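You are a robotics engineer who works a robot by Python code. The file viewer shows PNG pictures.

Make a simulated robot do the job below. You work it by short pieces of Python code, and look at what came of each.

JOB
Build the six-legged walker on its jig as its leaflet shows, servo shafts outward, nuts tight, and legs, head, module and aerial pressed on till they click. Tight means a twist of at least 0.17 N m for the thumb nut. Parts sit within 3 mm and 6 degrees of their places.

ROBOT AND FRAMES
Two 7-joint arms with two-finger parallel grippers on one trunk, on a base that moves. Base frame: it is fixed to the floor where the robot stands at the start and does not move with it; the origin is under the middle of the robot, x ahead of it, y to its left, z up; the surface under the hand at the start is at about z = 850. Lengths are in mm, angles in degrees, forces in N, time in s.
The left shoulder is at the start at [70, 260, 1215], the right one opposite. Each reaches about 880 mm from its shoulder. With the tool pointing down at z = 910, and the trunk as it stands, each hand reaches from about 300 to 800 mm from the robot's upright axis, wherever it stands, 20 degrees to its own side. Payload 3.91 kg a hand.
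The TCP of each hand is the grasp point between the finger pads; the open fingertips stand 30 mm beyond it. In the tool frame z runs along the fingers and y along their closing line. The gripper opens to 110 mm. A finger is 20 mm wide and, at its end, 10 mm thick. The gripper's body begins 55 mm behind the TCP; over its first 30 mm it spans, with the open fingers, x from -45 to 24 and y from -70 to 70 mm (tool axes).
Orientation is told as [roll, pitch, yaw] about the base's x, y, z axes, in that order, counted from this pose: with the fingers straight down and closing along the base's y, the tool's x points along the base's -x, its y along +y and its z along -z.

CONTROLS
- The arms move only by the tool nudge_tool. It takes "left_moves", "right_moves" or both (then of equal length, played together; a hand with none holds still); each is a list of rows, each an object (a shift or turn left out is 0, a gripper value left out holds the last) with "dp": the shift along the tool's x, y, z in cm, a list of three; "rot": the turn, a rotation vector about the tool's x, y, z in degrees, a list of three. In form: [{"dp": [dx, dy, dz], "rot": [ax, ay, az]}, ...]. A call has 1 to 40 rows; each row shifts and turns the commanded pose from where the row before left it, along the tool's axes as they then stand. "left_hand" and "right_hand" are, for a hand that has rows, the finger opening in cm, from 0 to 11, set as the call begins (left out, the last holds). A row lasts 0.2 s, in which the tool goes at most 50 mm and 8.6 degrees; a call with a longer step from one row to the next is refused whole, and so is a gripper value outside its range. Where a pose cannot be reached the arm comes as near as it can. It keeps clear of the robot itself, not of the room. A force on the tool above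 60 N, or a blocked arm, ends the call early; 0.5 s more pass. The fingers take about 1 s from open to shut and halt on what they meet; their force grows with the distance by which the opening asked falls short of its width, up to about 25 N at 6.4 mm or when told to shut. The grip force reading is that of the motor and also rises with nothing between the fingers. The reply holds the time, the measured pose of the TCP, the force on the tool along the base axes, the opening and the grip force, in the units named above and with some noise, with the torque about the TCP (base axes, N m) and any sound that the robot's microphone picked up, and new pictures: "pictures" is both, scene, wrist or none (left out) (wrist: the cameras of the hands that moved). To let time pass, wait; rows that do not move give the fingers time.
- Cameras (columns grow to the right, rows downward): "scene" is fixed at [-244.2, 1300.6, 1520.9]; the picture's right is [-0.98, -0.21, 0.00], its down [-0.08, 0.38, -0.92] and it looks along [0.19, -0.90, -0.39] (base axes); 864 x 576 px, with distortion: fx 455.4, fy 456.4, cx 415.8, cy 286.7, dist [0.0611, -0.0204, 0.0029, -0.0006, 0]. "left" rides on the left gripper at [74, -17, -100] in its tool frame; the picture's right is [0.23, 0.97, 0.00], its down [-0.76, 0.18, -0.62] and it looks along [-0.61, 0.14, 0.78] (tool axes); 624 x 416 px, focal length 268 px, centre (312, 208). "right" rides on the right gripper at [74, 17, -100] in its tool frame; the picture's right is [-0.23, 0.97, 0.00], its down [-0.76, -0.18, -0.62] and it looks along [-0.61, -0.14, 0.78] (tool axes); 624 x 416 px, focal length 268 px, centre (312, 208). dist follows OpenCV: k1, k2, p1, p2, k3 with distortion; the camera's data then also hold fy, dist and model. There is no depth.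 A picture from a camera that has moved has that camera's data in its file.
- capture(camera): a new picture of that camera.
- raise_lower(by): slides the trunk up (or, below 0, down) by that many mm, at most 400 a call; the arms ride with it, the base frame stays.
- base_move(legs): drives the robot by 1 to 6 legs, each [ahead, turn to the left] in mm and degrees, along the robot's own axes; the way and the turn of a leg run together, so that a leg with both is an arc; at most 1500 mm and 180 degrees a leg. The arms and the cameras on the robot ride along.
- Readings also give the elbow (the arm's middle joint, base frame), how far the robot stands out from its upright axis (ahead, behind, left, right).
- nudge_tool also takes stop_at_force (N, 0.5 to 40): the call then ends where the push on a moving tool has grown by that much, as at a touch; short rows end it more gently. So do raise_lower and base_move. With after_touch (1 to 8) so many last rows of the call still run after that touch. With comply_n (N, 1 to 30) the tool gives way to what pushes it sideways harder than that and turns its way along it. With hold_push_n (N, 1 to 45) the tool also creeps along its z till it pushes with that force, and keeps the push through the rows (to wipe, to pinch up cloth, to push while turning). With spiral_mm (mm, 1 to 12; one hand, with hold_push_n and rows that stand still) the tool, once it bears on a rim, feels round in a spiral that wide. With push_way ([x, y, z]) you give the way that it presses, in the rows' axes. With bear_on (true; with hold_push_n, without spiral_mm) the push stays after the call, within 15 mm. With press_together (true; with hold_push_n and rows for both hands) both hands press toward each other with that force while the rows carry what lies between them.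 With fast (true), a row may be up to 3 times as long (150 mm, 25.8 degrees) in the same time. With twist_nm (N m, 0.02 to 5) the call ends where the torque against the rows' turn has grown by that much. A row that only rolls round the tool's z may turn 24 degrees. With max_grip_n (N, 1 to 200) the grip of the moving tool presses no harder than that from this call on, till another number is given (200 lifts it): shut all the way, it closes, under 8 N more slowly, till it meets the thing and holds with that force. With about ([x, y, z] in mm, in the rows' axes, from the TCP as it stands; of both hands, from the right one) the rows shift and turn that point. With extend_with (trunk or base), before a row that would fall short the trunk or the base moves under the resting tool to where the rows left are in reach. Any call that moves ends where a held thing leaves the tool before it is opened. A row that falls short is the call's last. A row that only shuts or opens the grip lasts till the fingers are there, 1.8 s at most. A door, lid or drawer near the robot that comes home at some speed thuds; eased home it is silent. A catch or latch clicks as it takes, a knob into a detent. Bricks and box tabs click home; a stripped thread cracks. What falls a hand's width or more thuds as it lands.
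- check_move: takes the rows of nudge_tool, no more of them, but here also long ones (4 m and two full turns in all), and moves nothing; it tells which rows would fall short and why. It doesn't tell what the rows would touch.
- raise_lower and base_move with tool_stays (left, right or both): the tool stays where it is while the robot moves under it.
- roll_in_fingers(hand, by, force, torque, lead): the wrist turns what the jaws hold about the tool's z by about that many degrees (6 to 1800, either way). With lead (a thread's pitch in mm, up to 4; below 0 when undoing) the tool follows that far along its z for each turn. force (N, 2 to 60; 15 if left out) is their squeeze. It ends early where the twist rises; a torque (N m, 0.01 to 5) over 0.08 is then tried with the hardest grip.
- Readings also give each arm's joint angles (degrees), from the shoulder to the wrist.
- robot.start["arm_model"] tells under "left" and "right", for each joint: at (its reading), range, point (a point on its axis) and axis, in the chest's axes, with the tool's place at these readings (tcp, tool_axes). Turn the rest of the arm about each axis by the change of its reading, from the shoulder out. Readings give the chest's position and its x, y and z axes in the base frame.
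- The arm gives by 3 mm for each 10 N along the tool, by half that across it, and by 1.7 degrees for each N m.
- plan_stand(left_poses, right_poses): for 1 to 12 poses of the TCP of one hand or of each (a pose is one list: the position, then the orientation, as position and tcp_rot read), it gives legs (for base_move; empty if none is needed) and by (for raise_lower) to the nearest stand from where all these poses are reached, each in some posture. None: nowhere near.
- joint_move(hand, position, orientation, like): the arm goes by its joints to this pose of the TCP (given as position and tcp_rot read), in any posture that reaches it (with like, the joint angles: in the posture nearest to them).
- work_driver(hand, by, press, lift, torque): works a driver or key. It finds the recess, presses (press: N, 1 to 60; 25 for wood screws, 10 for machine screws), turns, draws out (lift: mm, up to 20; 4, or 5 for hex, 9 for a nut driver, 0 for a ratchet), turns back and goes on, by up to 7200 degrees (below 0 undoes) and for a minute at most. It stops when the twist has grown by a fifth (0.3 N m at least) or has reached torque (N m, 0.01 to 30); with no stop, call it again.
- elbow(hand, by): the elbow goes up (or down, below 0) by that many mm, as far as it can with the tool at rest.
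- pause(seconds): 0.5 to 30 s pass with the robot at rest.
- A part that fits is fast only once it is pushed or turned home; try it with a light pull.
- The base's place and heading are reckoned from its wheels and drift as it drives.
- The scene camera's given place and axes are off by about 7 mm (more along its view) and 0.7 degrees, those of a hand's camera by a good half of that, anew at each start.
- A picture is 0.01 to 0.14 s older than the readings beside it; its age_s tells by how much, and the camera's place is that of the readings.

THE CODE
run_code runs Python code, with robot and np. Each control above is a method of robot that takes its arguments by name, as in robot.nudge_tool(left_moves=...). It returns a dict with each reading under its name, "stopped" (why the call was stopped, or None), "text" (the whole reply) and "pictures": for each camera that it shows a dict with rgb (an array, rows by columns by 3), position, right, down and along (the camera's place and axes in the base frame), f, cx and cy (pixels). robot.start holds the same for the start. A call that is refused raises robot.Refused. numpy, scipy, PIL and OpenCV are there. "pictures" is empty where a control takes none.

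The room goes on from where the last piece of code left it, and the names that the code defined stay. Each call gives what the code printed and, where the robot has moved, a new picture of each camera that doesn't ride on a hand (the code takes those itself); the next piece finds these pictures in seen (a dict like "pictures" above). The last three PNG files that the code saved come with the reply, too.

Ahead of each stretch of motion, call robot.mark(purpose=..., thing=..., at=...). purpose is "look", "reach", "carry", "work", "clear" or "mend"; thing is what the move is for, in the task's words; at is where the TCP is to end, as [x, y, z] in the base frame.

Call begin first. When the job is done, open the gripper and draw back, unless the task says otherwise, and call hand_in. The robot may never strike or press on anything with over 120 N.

Request:
begin()

```text
The code runs in /workdir/runs/start0.
time_s: 0.0
left_position: [314.7, 31.1, 1210.1]
left_tcp_rot: [0.1, 0.0, 0.1]
left_ft_force: [-0.6, 0.0, 0.5]
left_moment: [0.01, 0.0, 0.0]
left_opening: 110.1
left_grasp_force: 0.1
left_joint angles: [140.2, 8.8, -90.0, 122.8, -64.0, 44.5, -145.2]
left_elbow: [313.3, 288.6, 1507.8]
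right_position: [489.6, -401.9, 1231.2]
right_tcp_rot: [0.0, 0.1, 0.0]
right_ft_force: [0.0, 0.7, -1.0]
right_moment: [-0.02, 0.01, 0.04]
right_opening: 110.0
right_grasp_force: 0.1
right_joint angles: [-26.8, 146.7, 32.0, 94.5, -74.5, 47.2, 131.1]
right_elbow: [239.0, -455.5, 1494.8]
trunk travel left (down, up): [-725.0, 215.0]
robot x, y, heading: [0.3, 2.5, -0.2]
stands out: [544.0, 284.0, 353.0, 537.0]
chest position: [0.3, -0.3, 1213.9]
chest axes: [[1.0, 0.0, -0.0001], [0.0, 1.0, 0.0001], [0.0001, -0.0001, 1.0]]
at 0 s; pictures: scene
```

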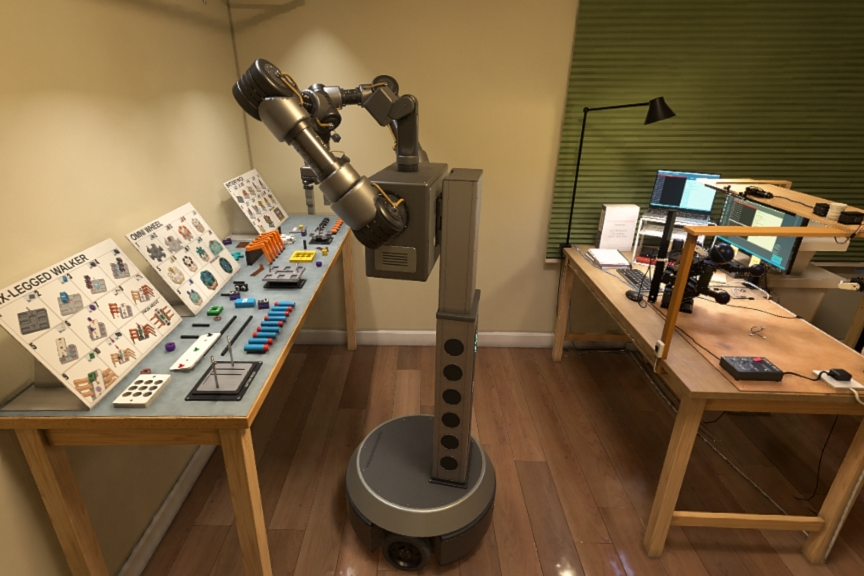

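```python
from PIL import Image
import json
print(robot.start.keys())
print(json.dumps(robot.start["arm_model"], default=str)[:3000])
for c in ["scene","left","right"]:
    r = robot.capture(camera=c)
    p = r["pictures"][c]
    print({k:v for k,v in p.items() if k!='rgb'})
    im = Image.fromarray(p["rgb"])
    if c=="scene":
        im = im.crop((0,150,400,450)).resize((1600,1200), Image.LANCZOS)
    else:
        im = im.resize((1248,832), Image.LANCZOS)
    im.save(f"{c}.png")
```

```text
dict_keys(['stopped', 'text', 'time_s', 'left_position', 'left_tcp_rot', 'left_ft_force', 'left_moment', 'left_opening', 'left_grasp_force', 'left_joint angles', 'left_elbow', 'right_position', 'right_tcp_rot', 'right_ft_force', 'right_moment', 'right_opening', 'right_grasp_force', 'right_joint angles', 'right_elbow', 'trunk travel left (down, up)', 'robot x, y, heading', 'stands out', 'chest position', 'chest axes', 'pictures', 'arm_model'])
{"left": {"at": [140.17, 8.82, -90.01, 122.78, -64.01, 44.54, -145.17], "range": [[-66.0, 170.0], [-23.0, 147.0], [-147.0, 147.0], [2.0, 144.0], [-84.0, 84.0], [-115.0, 115.0], [-172.0, 172.0]], "point": [[69.8, 188.0, 0.1], [69.8, 260.3, 0.0], [141.7, 277.7, 86.2], [312.3, 287.8, 290.9], [270.2, 63.1, 240.3], [314.9, 32.1, 185.0], [314.9, 32.0, 130.0]], "axis": [[0.0, -1.0, 0.0001], [-0.7681, 0.0001, 0.6404], [-0.6328, -0.1535, -0.759], [0.7681, 0.0002, -0.6404], [-0.5853, 0.406, -0.7019], [0.5701, 0.8215, -0.0002], [-0.0005, 0.0006, 1.0]], "slides": [false, false, false, false, false, false, false], "tcp": [314.9, 32.0, -5.0], "tool_axes": [[-1.0, -0.0012, -0.0005], [-0.0012, 1.0, -0.0006], [0.0005, -0.0006, -1.0]]}, "right": {"at": [-26.8, 146.68, 31.95, 94.55, -74.48, 47.18, 131.06], "range": [[-66.0, 170.0], [-23.0, 147.0], [-147.0, 147.0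], [2.0, 144.0], [-84.0, 84.0], [-115.0, 115.0], [-172.0, 172.0]], "point": [[69.8, -187.6, 0.1], [69.8, -260.0, 0.1], [112.6, -322.3, 84.8], [239.9, -454.1, 278.6], [452.3, -357.6, 259.2], [489.7, -400.5, 206.5], [489.7, -400.5, 151.5]], "axis": [[0.0, -1.0, 0.0001], [-0.8927, 0.0001, 0.4507], [0.3766, -0.5493, 0.746], [-0.2624, 0.7091, 0.6545], [0.4459, -0.5125, 0.7339], [0.7544, 0.6564, 0.0], [0.0004, -0.0004, -1.0]], "slides": [false, false, false, false, false, false, false], "tcp": [489.7, -400.6, 16.5], "tool_axes": [[-1.0, 0.0006, -0.0004], [0.0006, 1.0, -0.0004], [0.0004, -0.0004, -1.0]]}}
{'position': array([-244.2, 1300.6, 1520.9]), 'right': array([-0.9776, -0.2102,  0.    ]), 'down': array([-0.0818,  0.3802, -0.9213]), 'along': array([ 0.1937, -0.9007, -0.3889]), 'f': 455.4, 'cx': 415.8, 'cy': 286.7, 'fy': 456.4, 'dist': array([ 0.0611, -0.0204,  0.0029, -0.0006,  0.    ]), 'model': 'radial', 'age_s': 0.073}
{'position': array([ 241.4,   12.6, 1309.2]), 'right': array([-2.294e-01,  9.733e-01,  6.000e-04]), 'down': array([0.7613, 0.179 , 0.6231]), 'along': array([ 0.6064,  0.1435, -0.7821]), 'f': 268.5, 'cx': 312.0, 'cy': 208.0, 'age_s': 0.033}
{'position': array([ 415.7, -383.2, 1331.4]), 'right': array([ 2.279e-01,  9.737e-01, -4.000e-04]), 'down': array([ 0.762 , -0.1781,  0.6226]), 'along': array([ 0.6061, -0.1421, -0.7826]), 'f': 268.5, 'cx': 312.0, 'cy': 208.0, 'age_s': 0.024}
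at 0 s; pictures: scene.png, left.png, right.png
```

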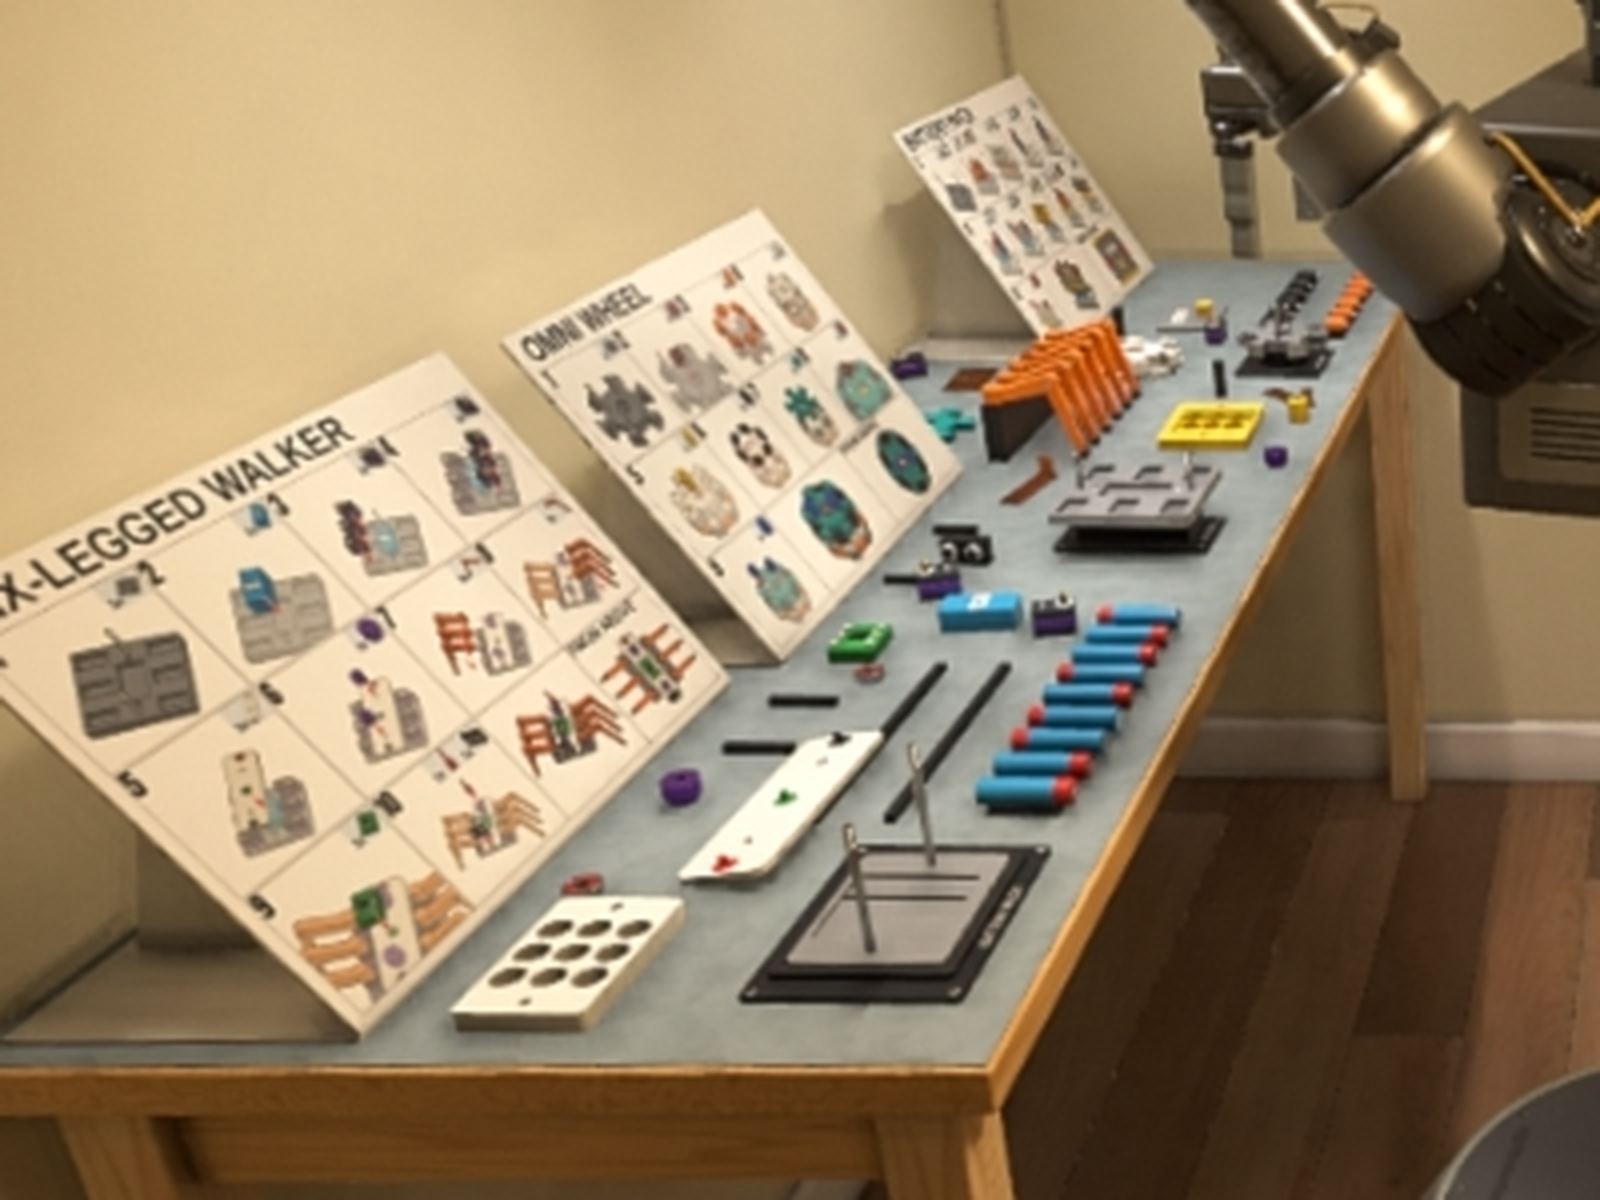

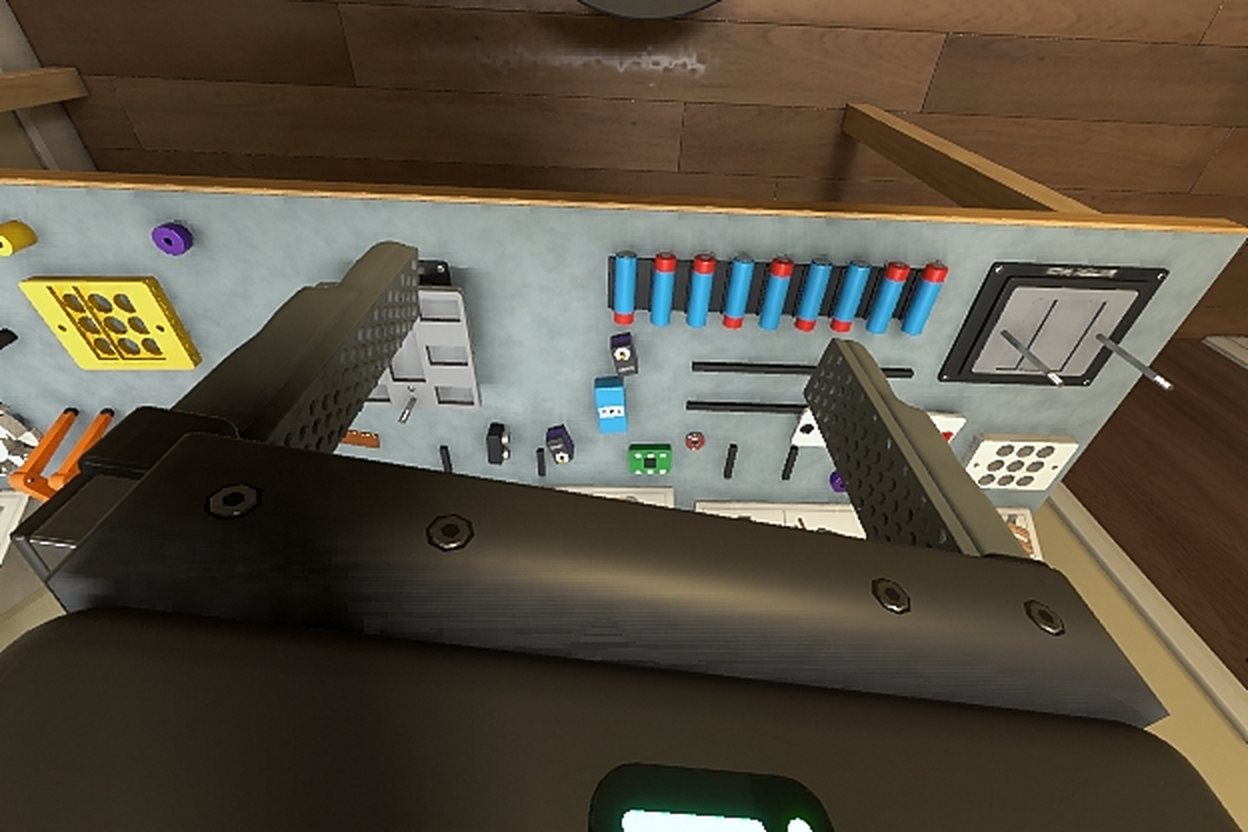

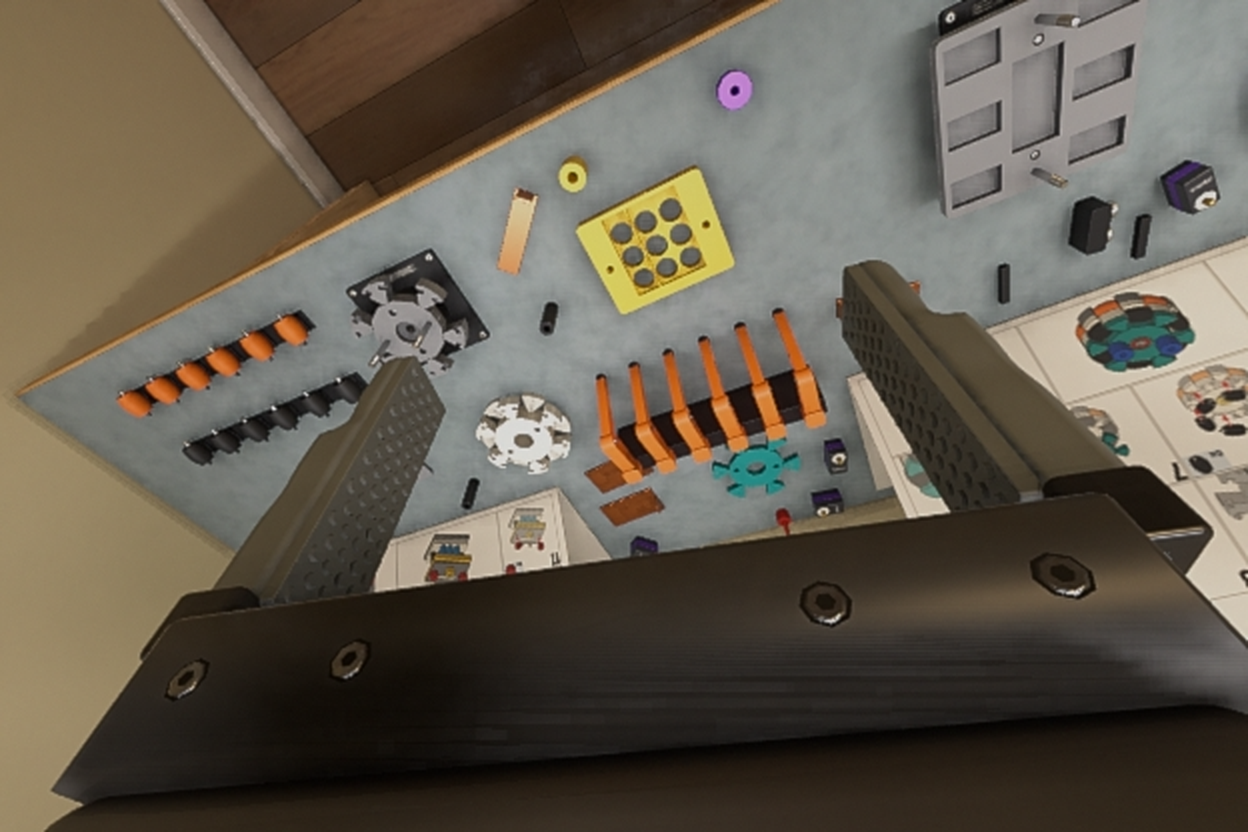

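```python
import cv2, time
from scipy.spatial.transform import Rotation as Rot
from PIL import ImageDraw
R0=np.diag([-1.,1,-1])
def rpy2R(rpy): return Rot.from_euler('xyz',rpy,degrees=True).as_matrix()@R0
def R2rpy(R): return Rot.from_matrix(R@R0).as_euler('xyz',degrees=True)
def proj(p,P):
    P=np.asarray(P,float); d=P-p['position']
    x=d@p['right']; y=d@p['down']; z=d@p['along']
    z=np.where(z<1e-3,1e-3,z)
    x=x/z;y=y/z
    if 'dist' in p:
        k1,k2,p1,p2,k3=p['dist']; r2=x*x+y*y
        r2c=np.minimum(r2,3)
        rad=1+k1*r2c+k2*r2c**2+k3*r2c**3
        x,y=x*rad+2*p1*x*y+p2*(r2+2*x*x), y*rad+p1*(r2+2*y*y)+2*p2*x*y
    return np.stack([p['cx']+p['f']*x,p['cy']+p.get('fy',p['f'])*y],-1)
def ray(p,uv):
    u,v=uv
    if 'dist' in p:
        K=np.array([[p['f'],0,p['cx']],[0,p['fy'],p['cy']],[0,0,1]])
        x,y=cv2.undistortPoints(np.array([[[u,v]]],float),K,np.array(p['dist']))[0,0]
    else:
        x=(u-p['cx'])/p['f']; y=(v-p['cy'])/p['f']
    d=x*p['right']+y*p['down']+p['along']
    return d/np.linalg.norm(d)
def hit(p,uv,z):
    d=ray(p,uv); return p['position']+d*(z-p['position'][2])/d[2]
def tri(obs):
    A=np.zeros((3,3));b=np.zeros(3)
    for p,uv in obs:
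        d=ray(p,uv);M=np.eye(3)-np.outer(d,d);A+=M;b+=M@p['position']
    X=np.linalg.solve(A,b)
    return X,[np.round(proj(p,X)-np.array(uv),1) for p,uv in obs]
def cap(c,n=1):
    ps=[robot.capture(camera=c)['pictures'][c] for i in range(n)]
    p=dict(ps[0])
    if n>1:
        p['rgb']=np.clip(np.mean([q['rgb'].astype(float) for q in ps],0)+.5,0,255).astype(np.uint8)
        for k in ['position','right','down','along']: p[k]=np.mean([q[k] for q in ps],0)
    return p
def ortho(p,xr,yr,z,s=2,grid=50,name=None):
    # picture: up = +x, left = +y
    xs=np.arange(xr[1],xr[0],-1/s); ys=np.arange(yr[1],yr[0],-1/s)
    Y,X=np.meshgrid(ys,xs); P=np.stack([X,Y,np.full_like(X,z)],-1)
    uv=proj(p,P).astype(np.float32)
    o=cv2.remap(p['rgb'],uv[...,0],uv[...,1],cv2.INTER_CUBIC)
    im=Image.fromarray(o); d=ImageDraw.Draw(im,'RGBA')
    if grid:
        for x in np.arange(np.ceil(xr[0]/grid)*grid,xr[1],grid):
            v=(xr[1]-x)*s; d.line([(0,v),(im.width,v)],fill=(255,255,0,70)); d.text((2,v-11),f"x{int(x)}",fill=(255,255,0,255))
        for y in np.arange(np.ceil(yr[0]/grid)*grid,yr[1],grid):
            u=(yr[1]-y)*s; d.line([(u,0),(u,im.height)],fill=(255,255,0,70)); d.text((u+2,2),f"y{int(y)}",fill=(255,255,0,255))
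    if name: im.save(name)
    return im
def crop(p,box,s=4,name=None,ticks=True):
    x0,y0,x1,y1=box
    im=Image.fromarray(p['rgb']).crop(box).resize((int((x1-x0)*s),int((y1-y0)*s)),Image.BICUBIC)
    if ticks:
        d=ImageDraw.Draw(im,'RGBA'); st=10 if s>=5 else 20
        for u in range(int(np.ceil(x0/st)*st),x1,st):
            U=(u-x0+.5)*s; d.line([(U,0),(U,8)],fill=(255,255,0,255)); d.text((U-8,9),str(u),fill=(255,255,0,255))
        for v in range(int(np.ceil(y0/st)*st),y1,st):
            V=(v-y0+.5)*s; d.line([(0,V),(8,V)],fill=(255,255,0,255)); d.text((10,V-5),str(v),fill=(255,255,0,255))
    if name: im.save(name)
    return im
S0=cap('scene',8);L0=cap('left',6);Rr0=cap('right',6)
ortho(L0,(250,850),(-300,800),850,1.4,name='a.png')
ortho(Rr0,(250,950),(-1000,200),850,1.3,name='b.png')
crop(S0,(0,230,190,420),7,'c.png')
```

```text
at 0 s; pictures: a.png, b.png, c.png
```

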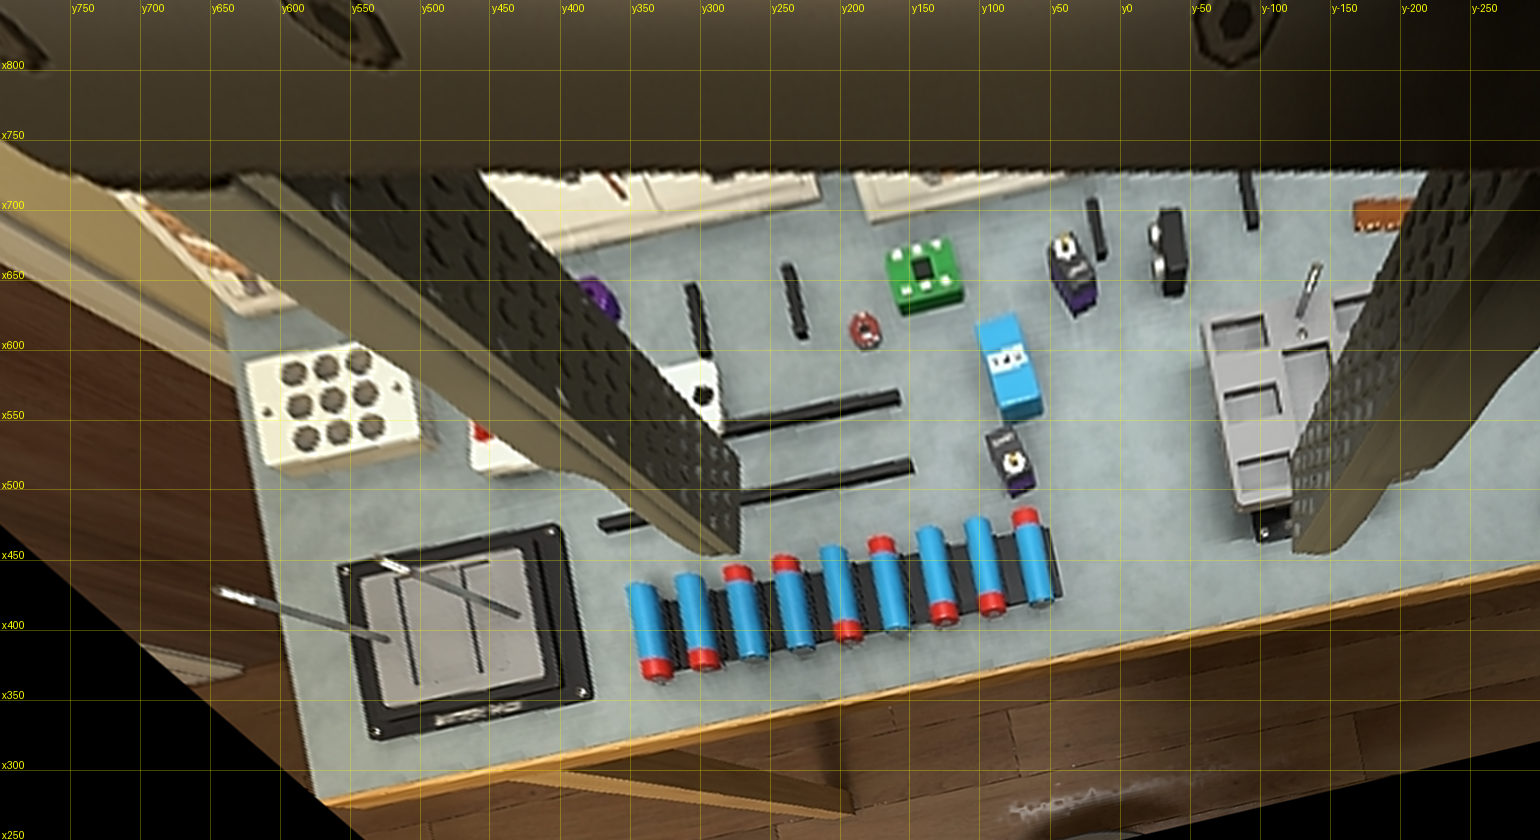

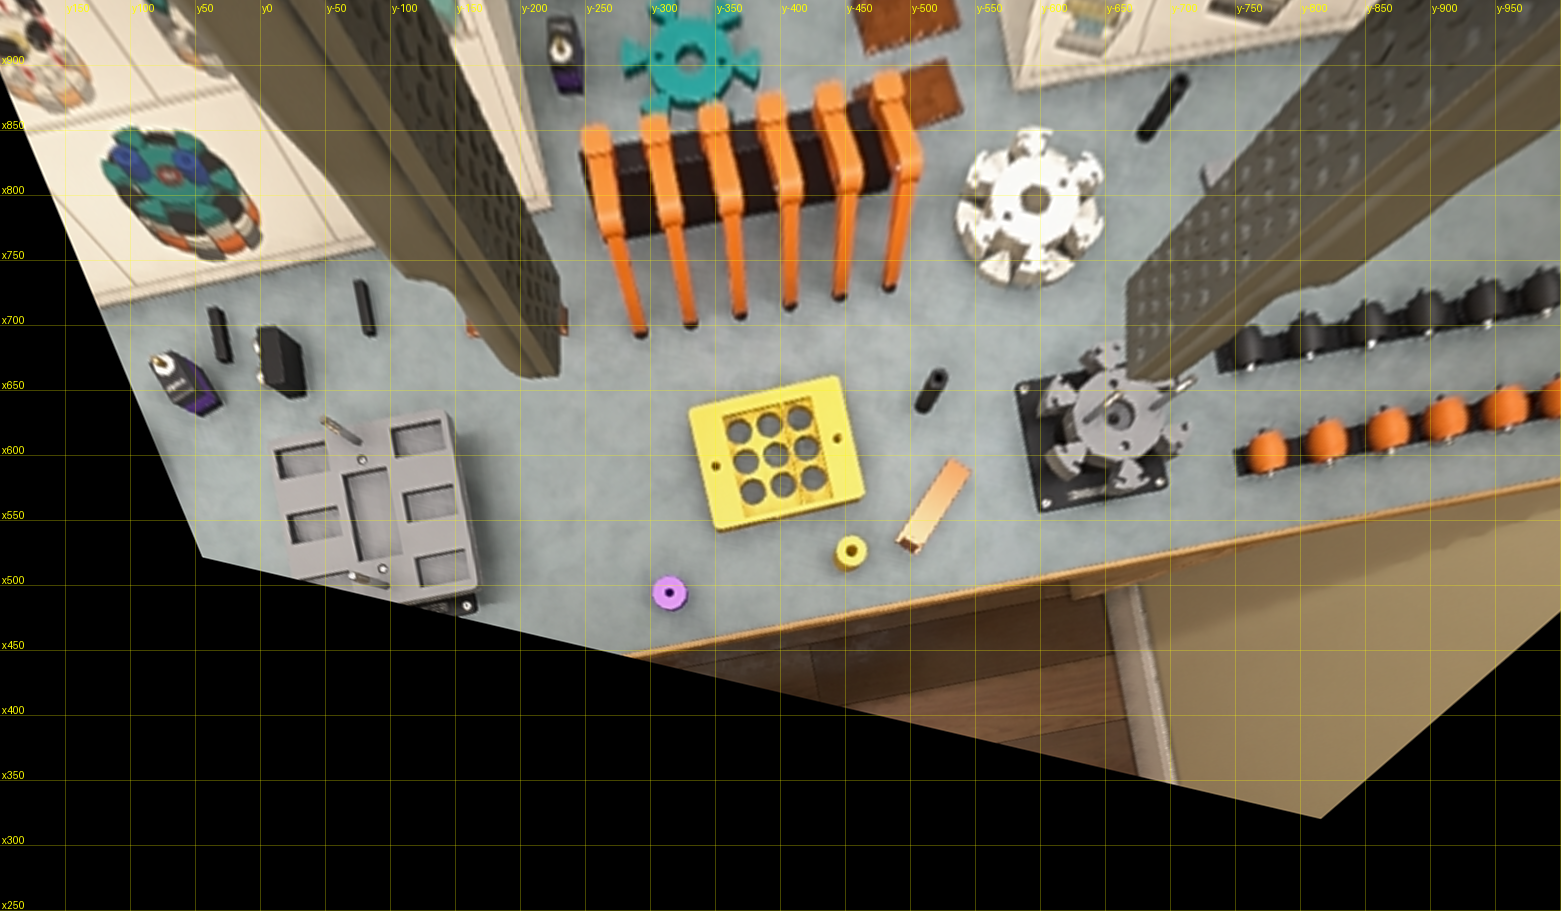

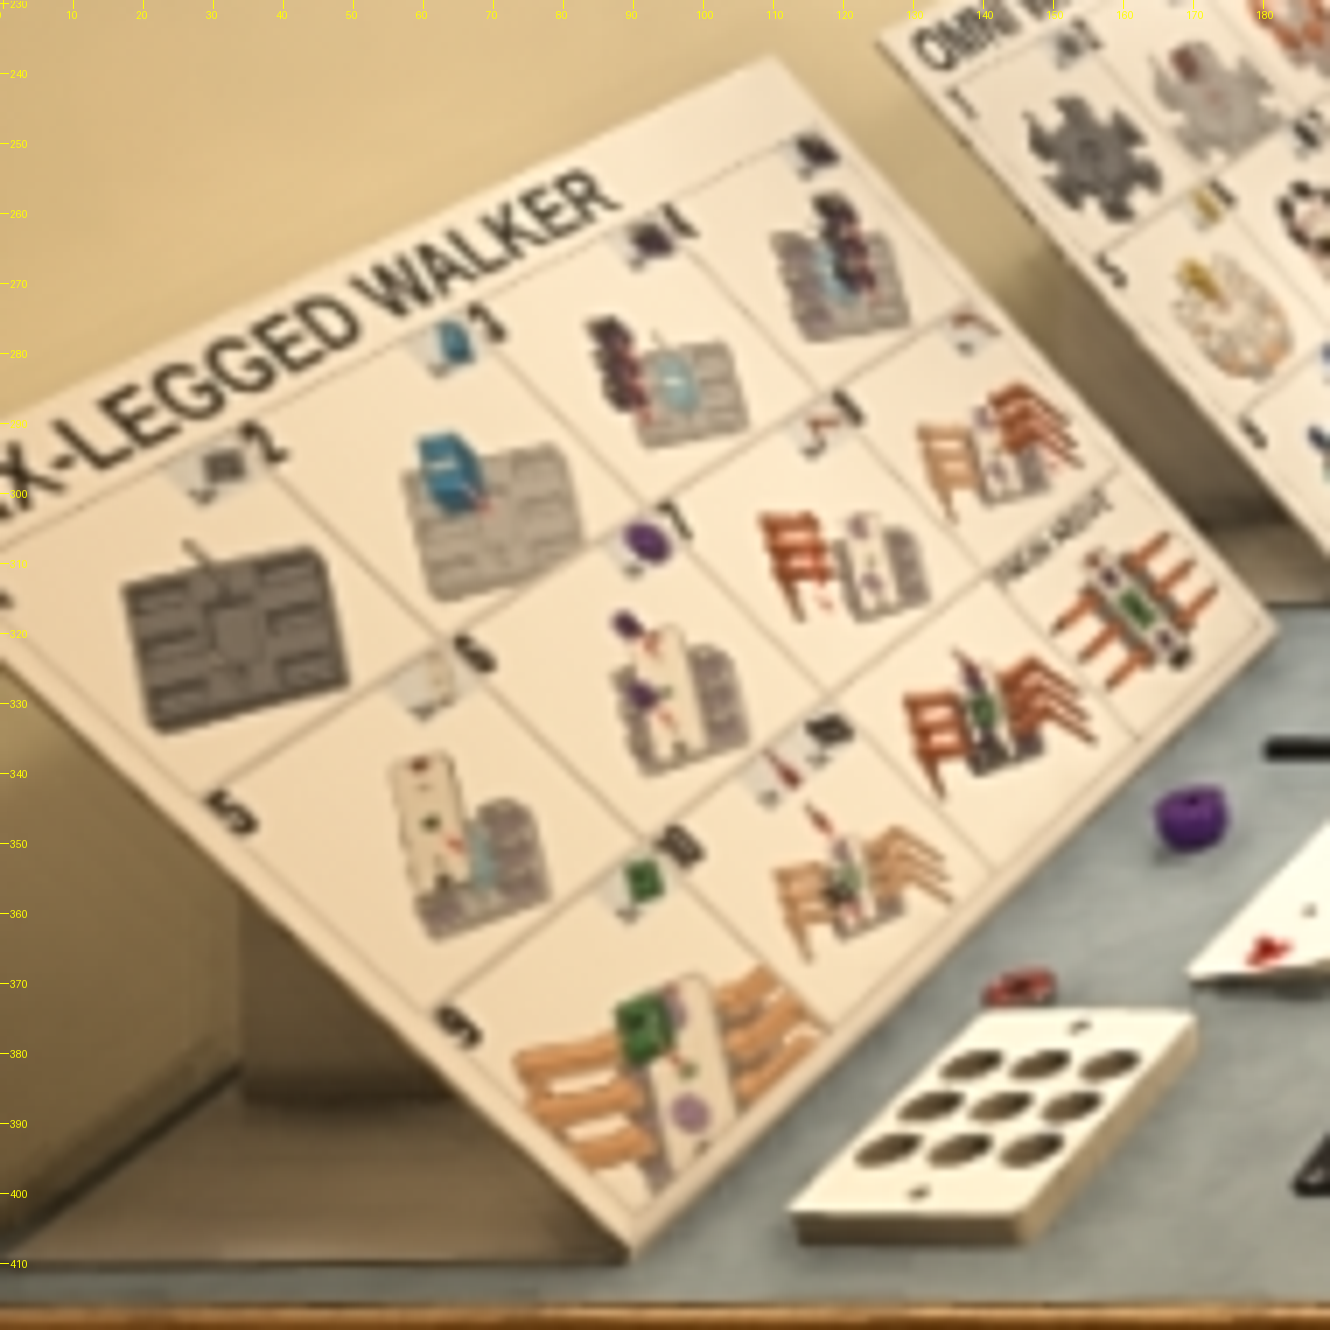

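```python
BL=hit(S0,(89.5,409),850);BR=hit(S0,(181.5,319),850)
print(BL,BR,np.linalg.norm(BR-BL))
ex=(BR-BL)/np.linalg.norm(BR-BL)
d=ray(S0,(110,237.5)); t=((BR-S0['position'])@ex)/(d@ex); TR=S0['position']+t*d
print(TR, np.linalg.norm(TR-BR))
def plane_rect(p,O,ex,ey,w,h,s,name=None,m=10):
    a=np.arange(-m,w+m,1/s);b=np.arange(h+m,-m,-1/s)
    A,B=np.meshgrid(a,b);P=O+A[...,None]*ex+B[...,None]*ey
    uv=proj(p,P).astype(np.float32)
    im=Image.fromarray(cv2.remap(p['rgb'],uv[...,0],uv[...,1],cv2.INTER_LANCZOS4))
    if name: im.save(name)
    return im
ey=(TR-BR)/np.linalg.norm(TR-BR)
S1=cap('scene',20)
plane_rect(S1,BL,ex,ey,np.linalg.norm(BR-BL),np.linalg.norm(TR-BR),3.3,'a.png')
crop(S1,(200,205,360,320),9,'b.png')
crop(S1,(130,290,300,410),8,'c.png')
```

```text
[667.608906   598.72031309 850.        ] [768.88547266 161.65704501 850.        ] 448.6437821418727
[ 916.19245499  195.79110867 1121.13479791] 310.44896518864766
at 0 s; pictures: a.png, b.png, c.png
```

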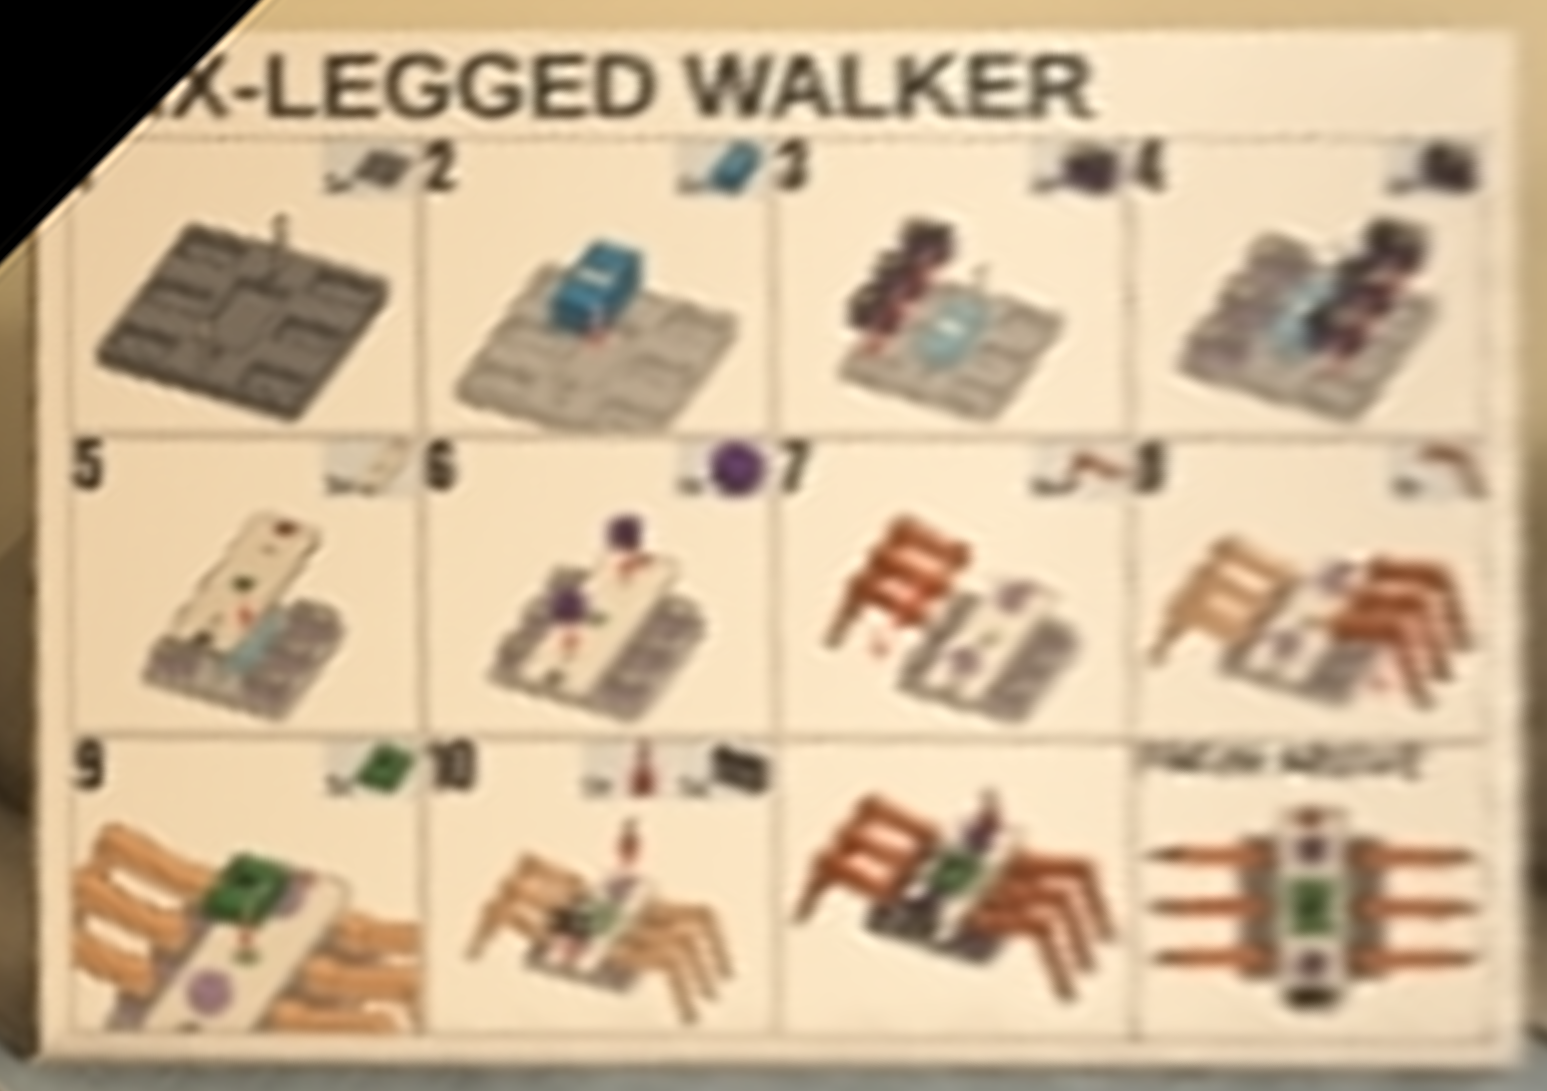

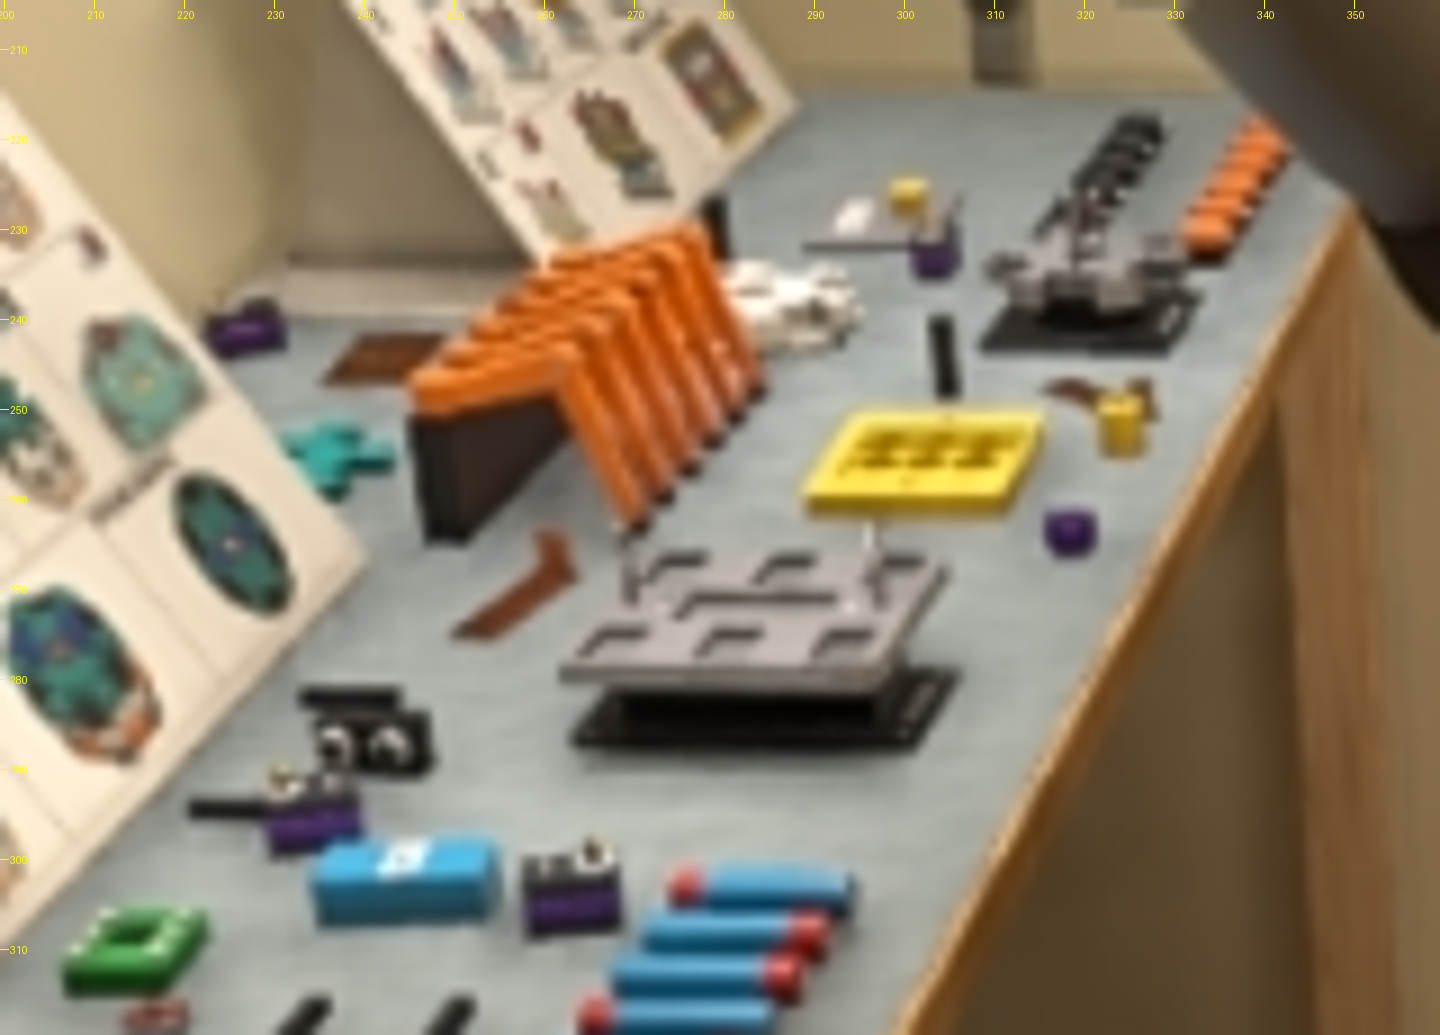

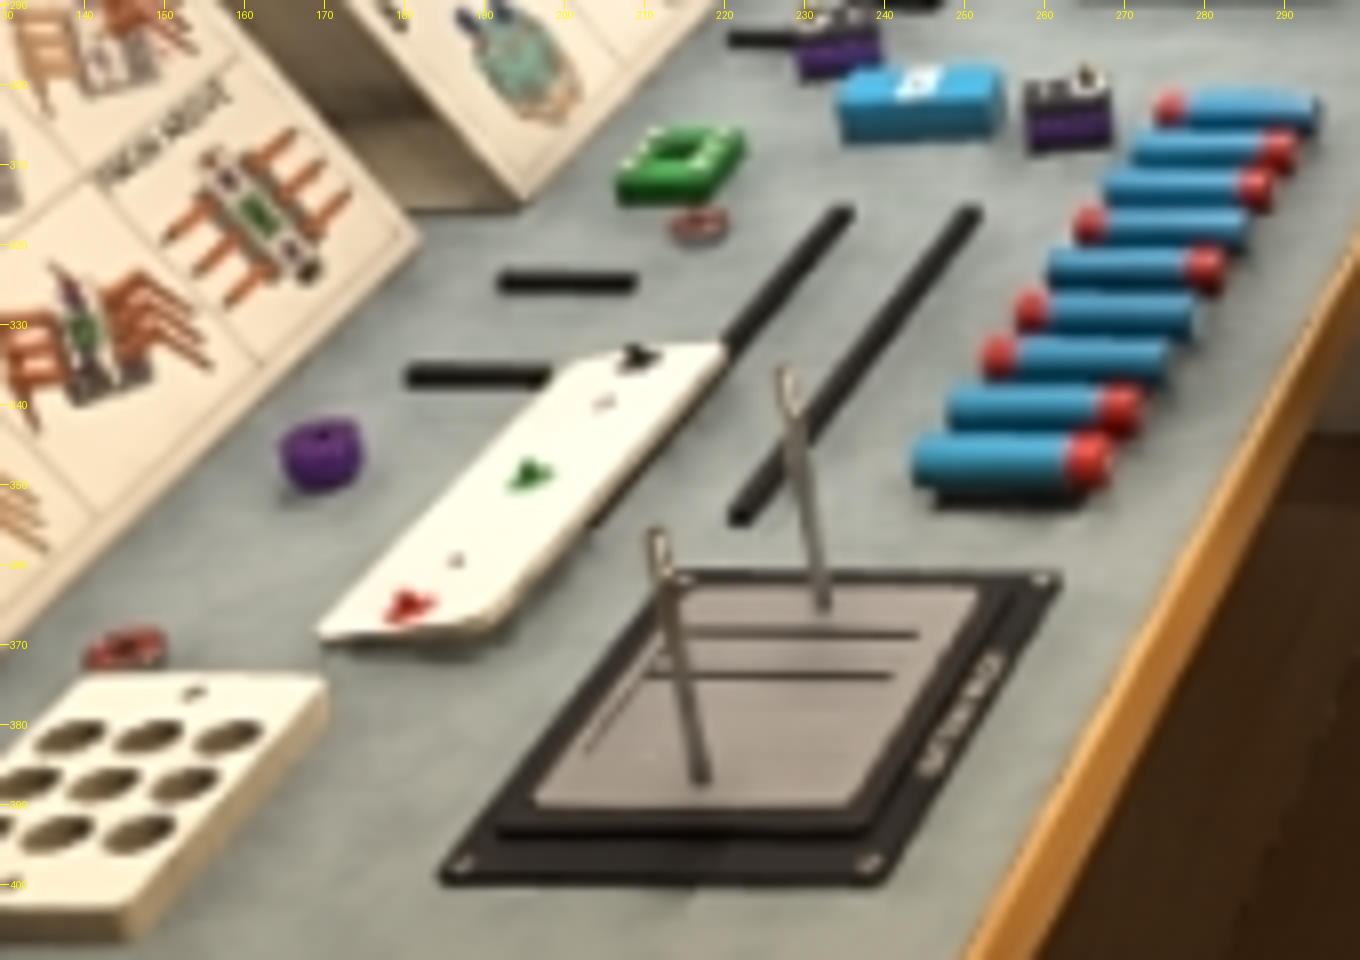

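```python
for i in range(6):
    r=robot.capture(camera='left')
    print({k:r[k] for k in r if k in('left_position','left_tcp_rot','left_ft_force','robot x, y, heading','time_s')}, r['pictures']['left']['position'], r['pictures']['left']['along'])
print(r.keys())
crop(Rr0,(280,130,480,300),7,'a.png')
crop(Rr0,(440,0,624,170),7,'b.png')
crop(L0,(160,120,380,260),7,'c.png')
```

```text
{} [ 241.4   12.6 1309.2] [ 0.6064  0.1435 -0.7821]
{} [ 241.4   12.6 1309.2] [ 0.6064  0.1435 -0.7821]
{} [ 241.4   12.6 1309.2] [ 0.6064  0.1435 -0.7821]
{} [ 241.4   12.6 1309.2] [ 0.6064  0.1435 -0.7821]
{} [ 241.4   12.6 1309.2] [ 0.6064  0.1435 -0.7821]
{} [ 241.4   12.6 1309.2] [ 0.6064  0.1435 -0.7821]
dict_keys(['stopped', 'text', 'taken', 'pictures'])
at 0 s; pictures: a.png, b.png, c.png
```

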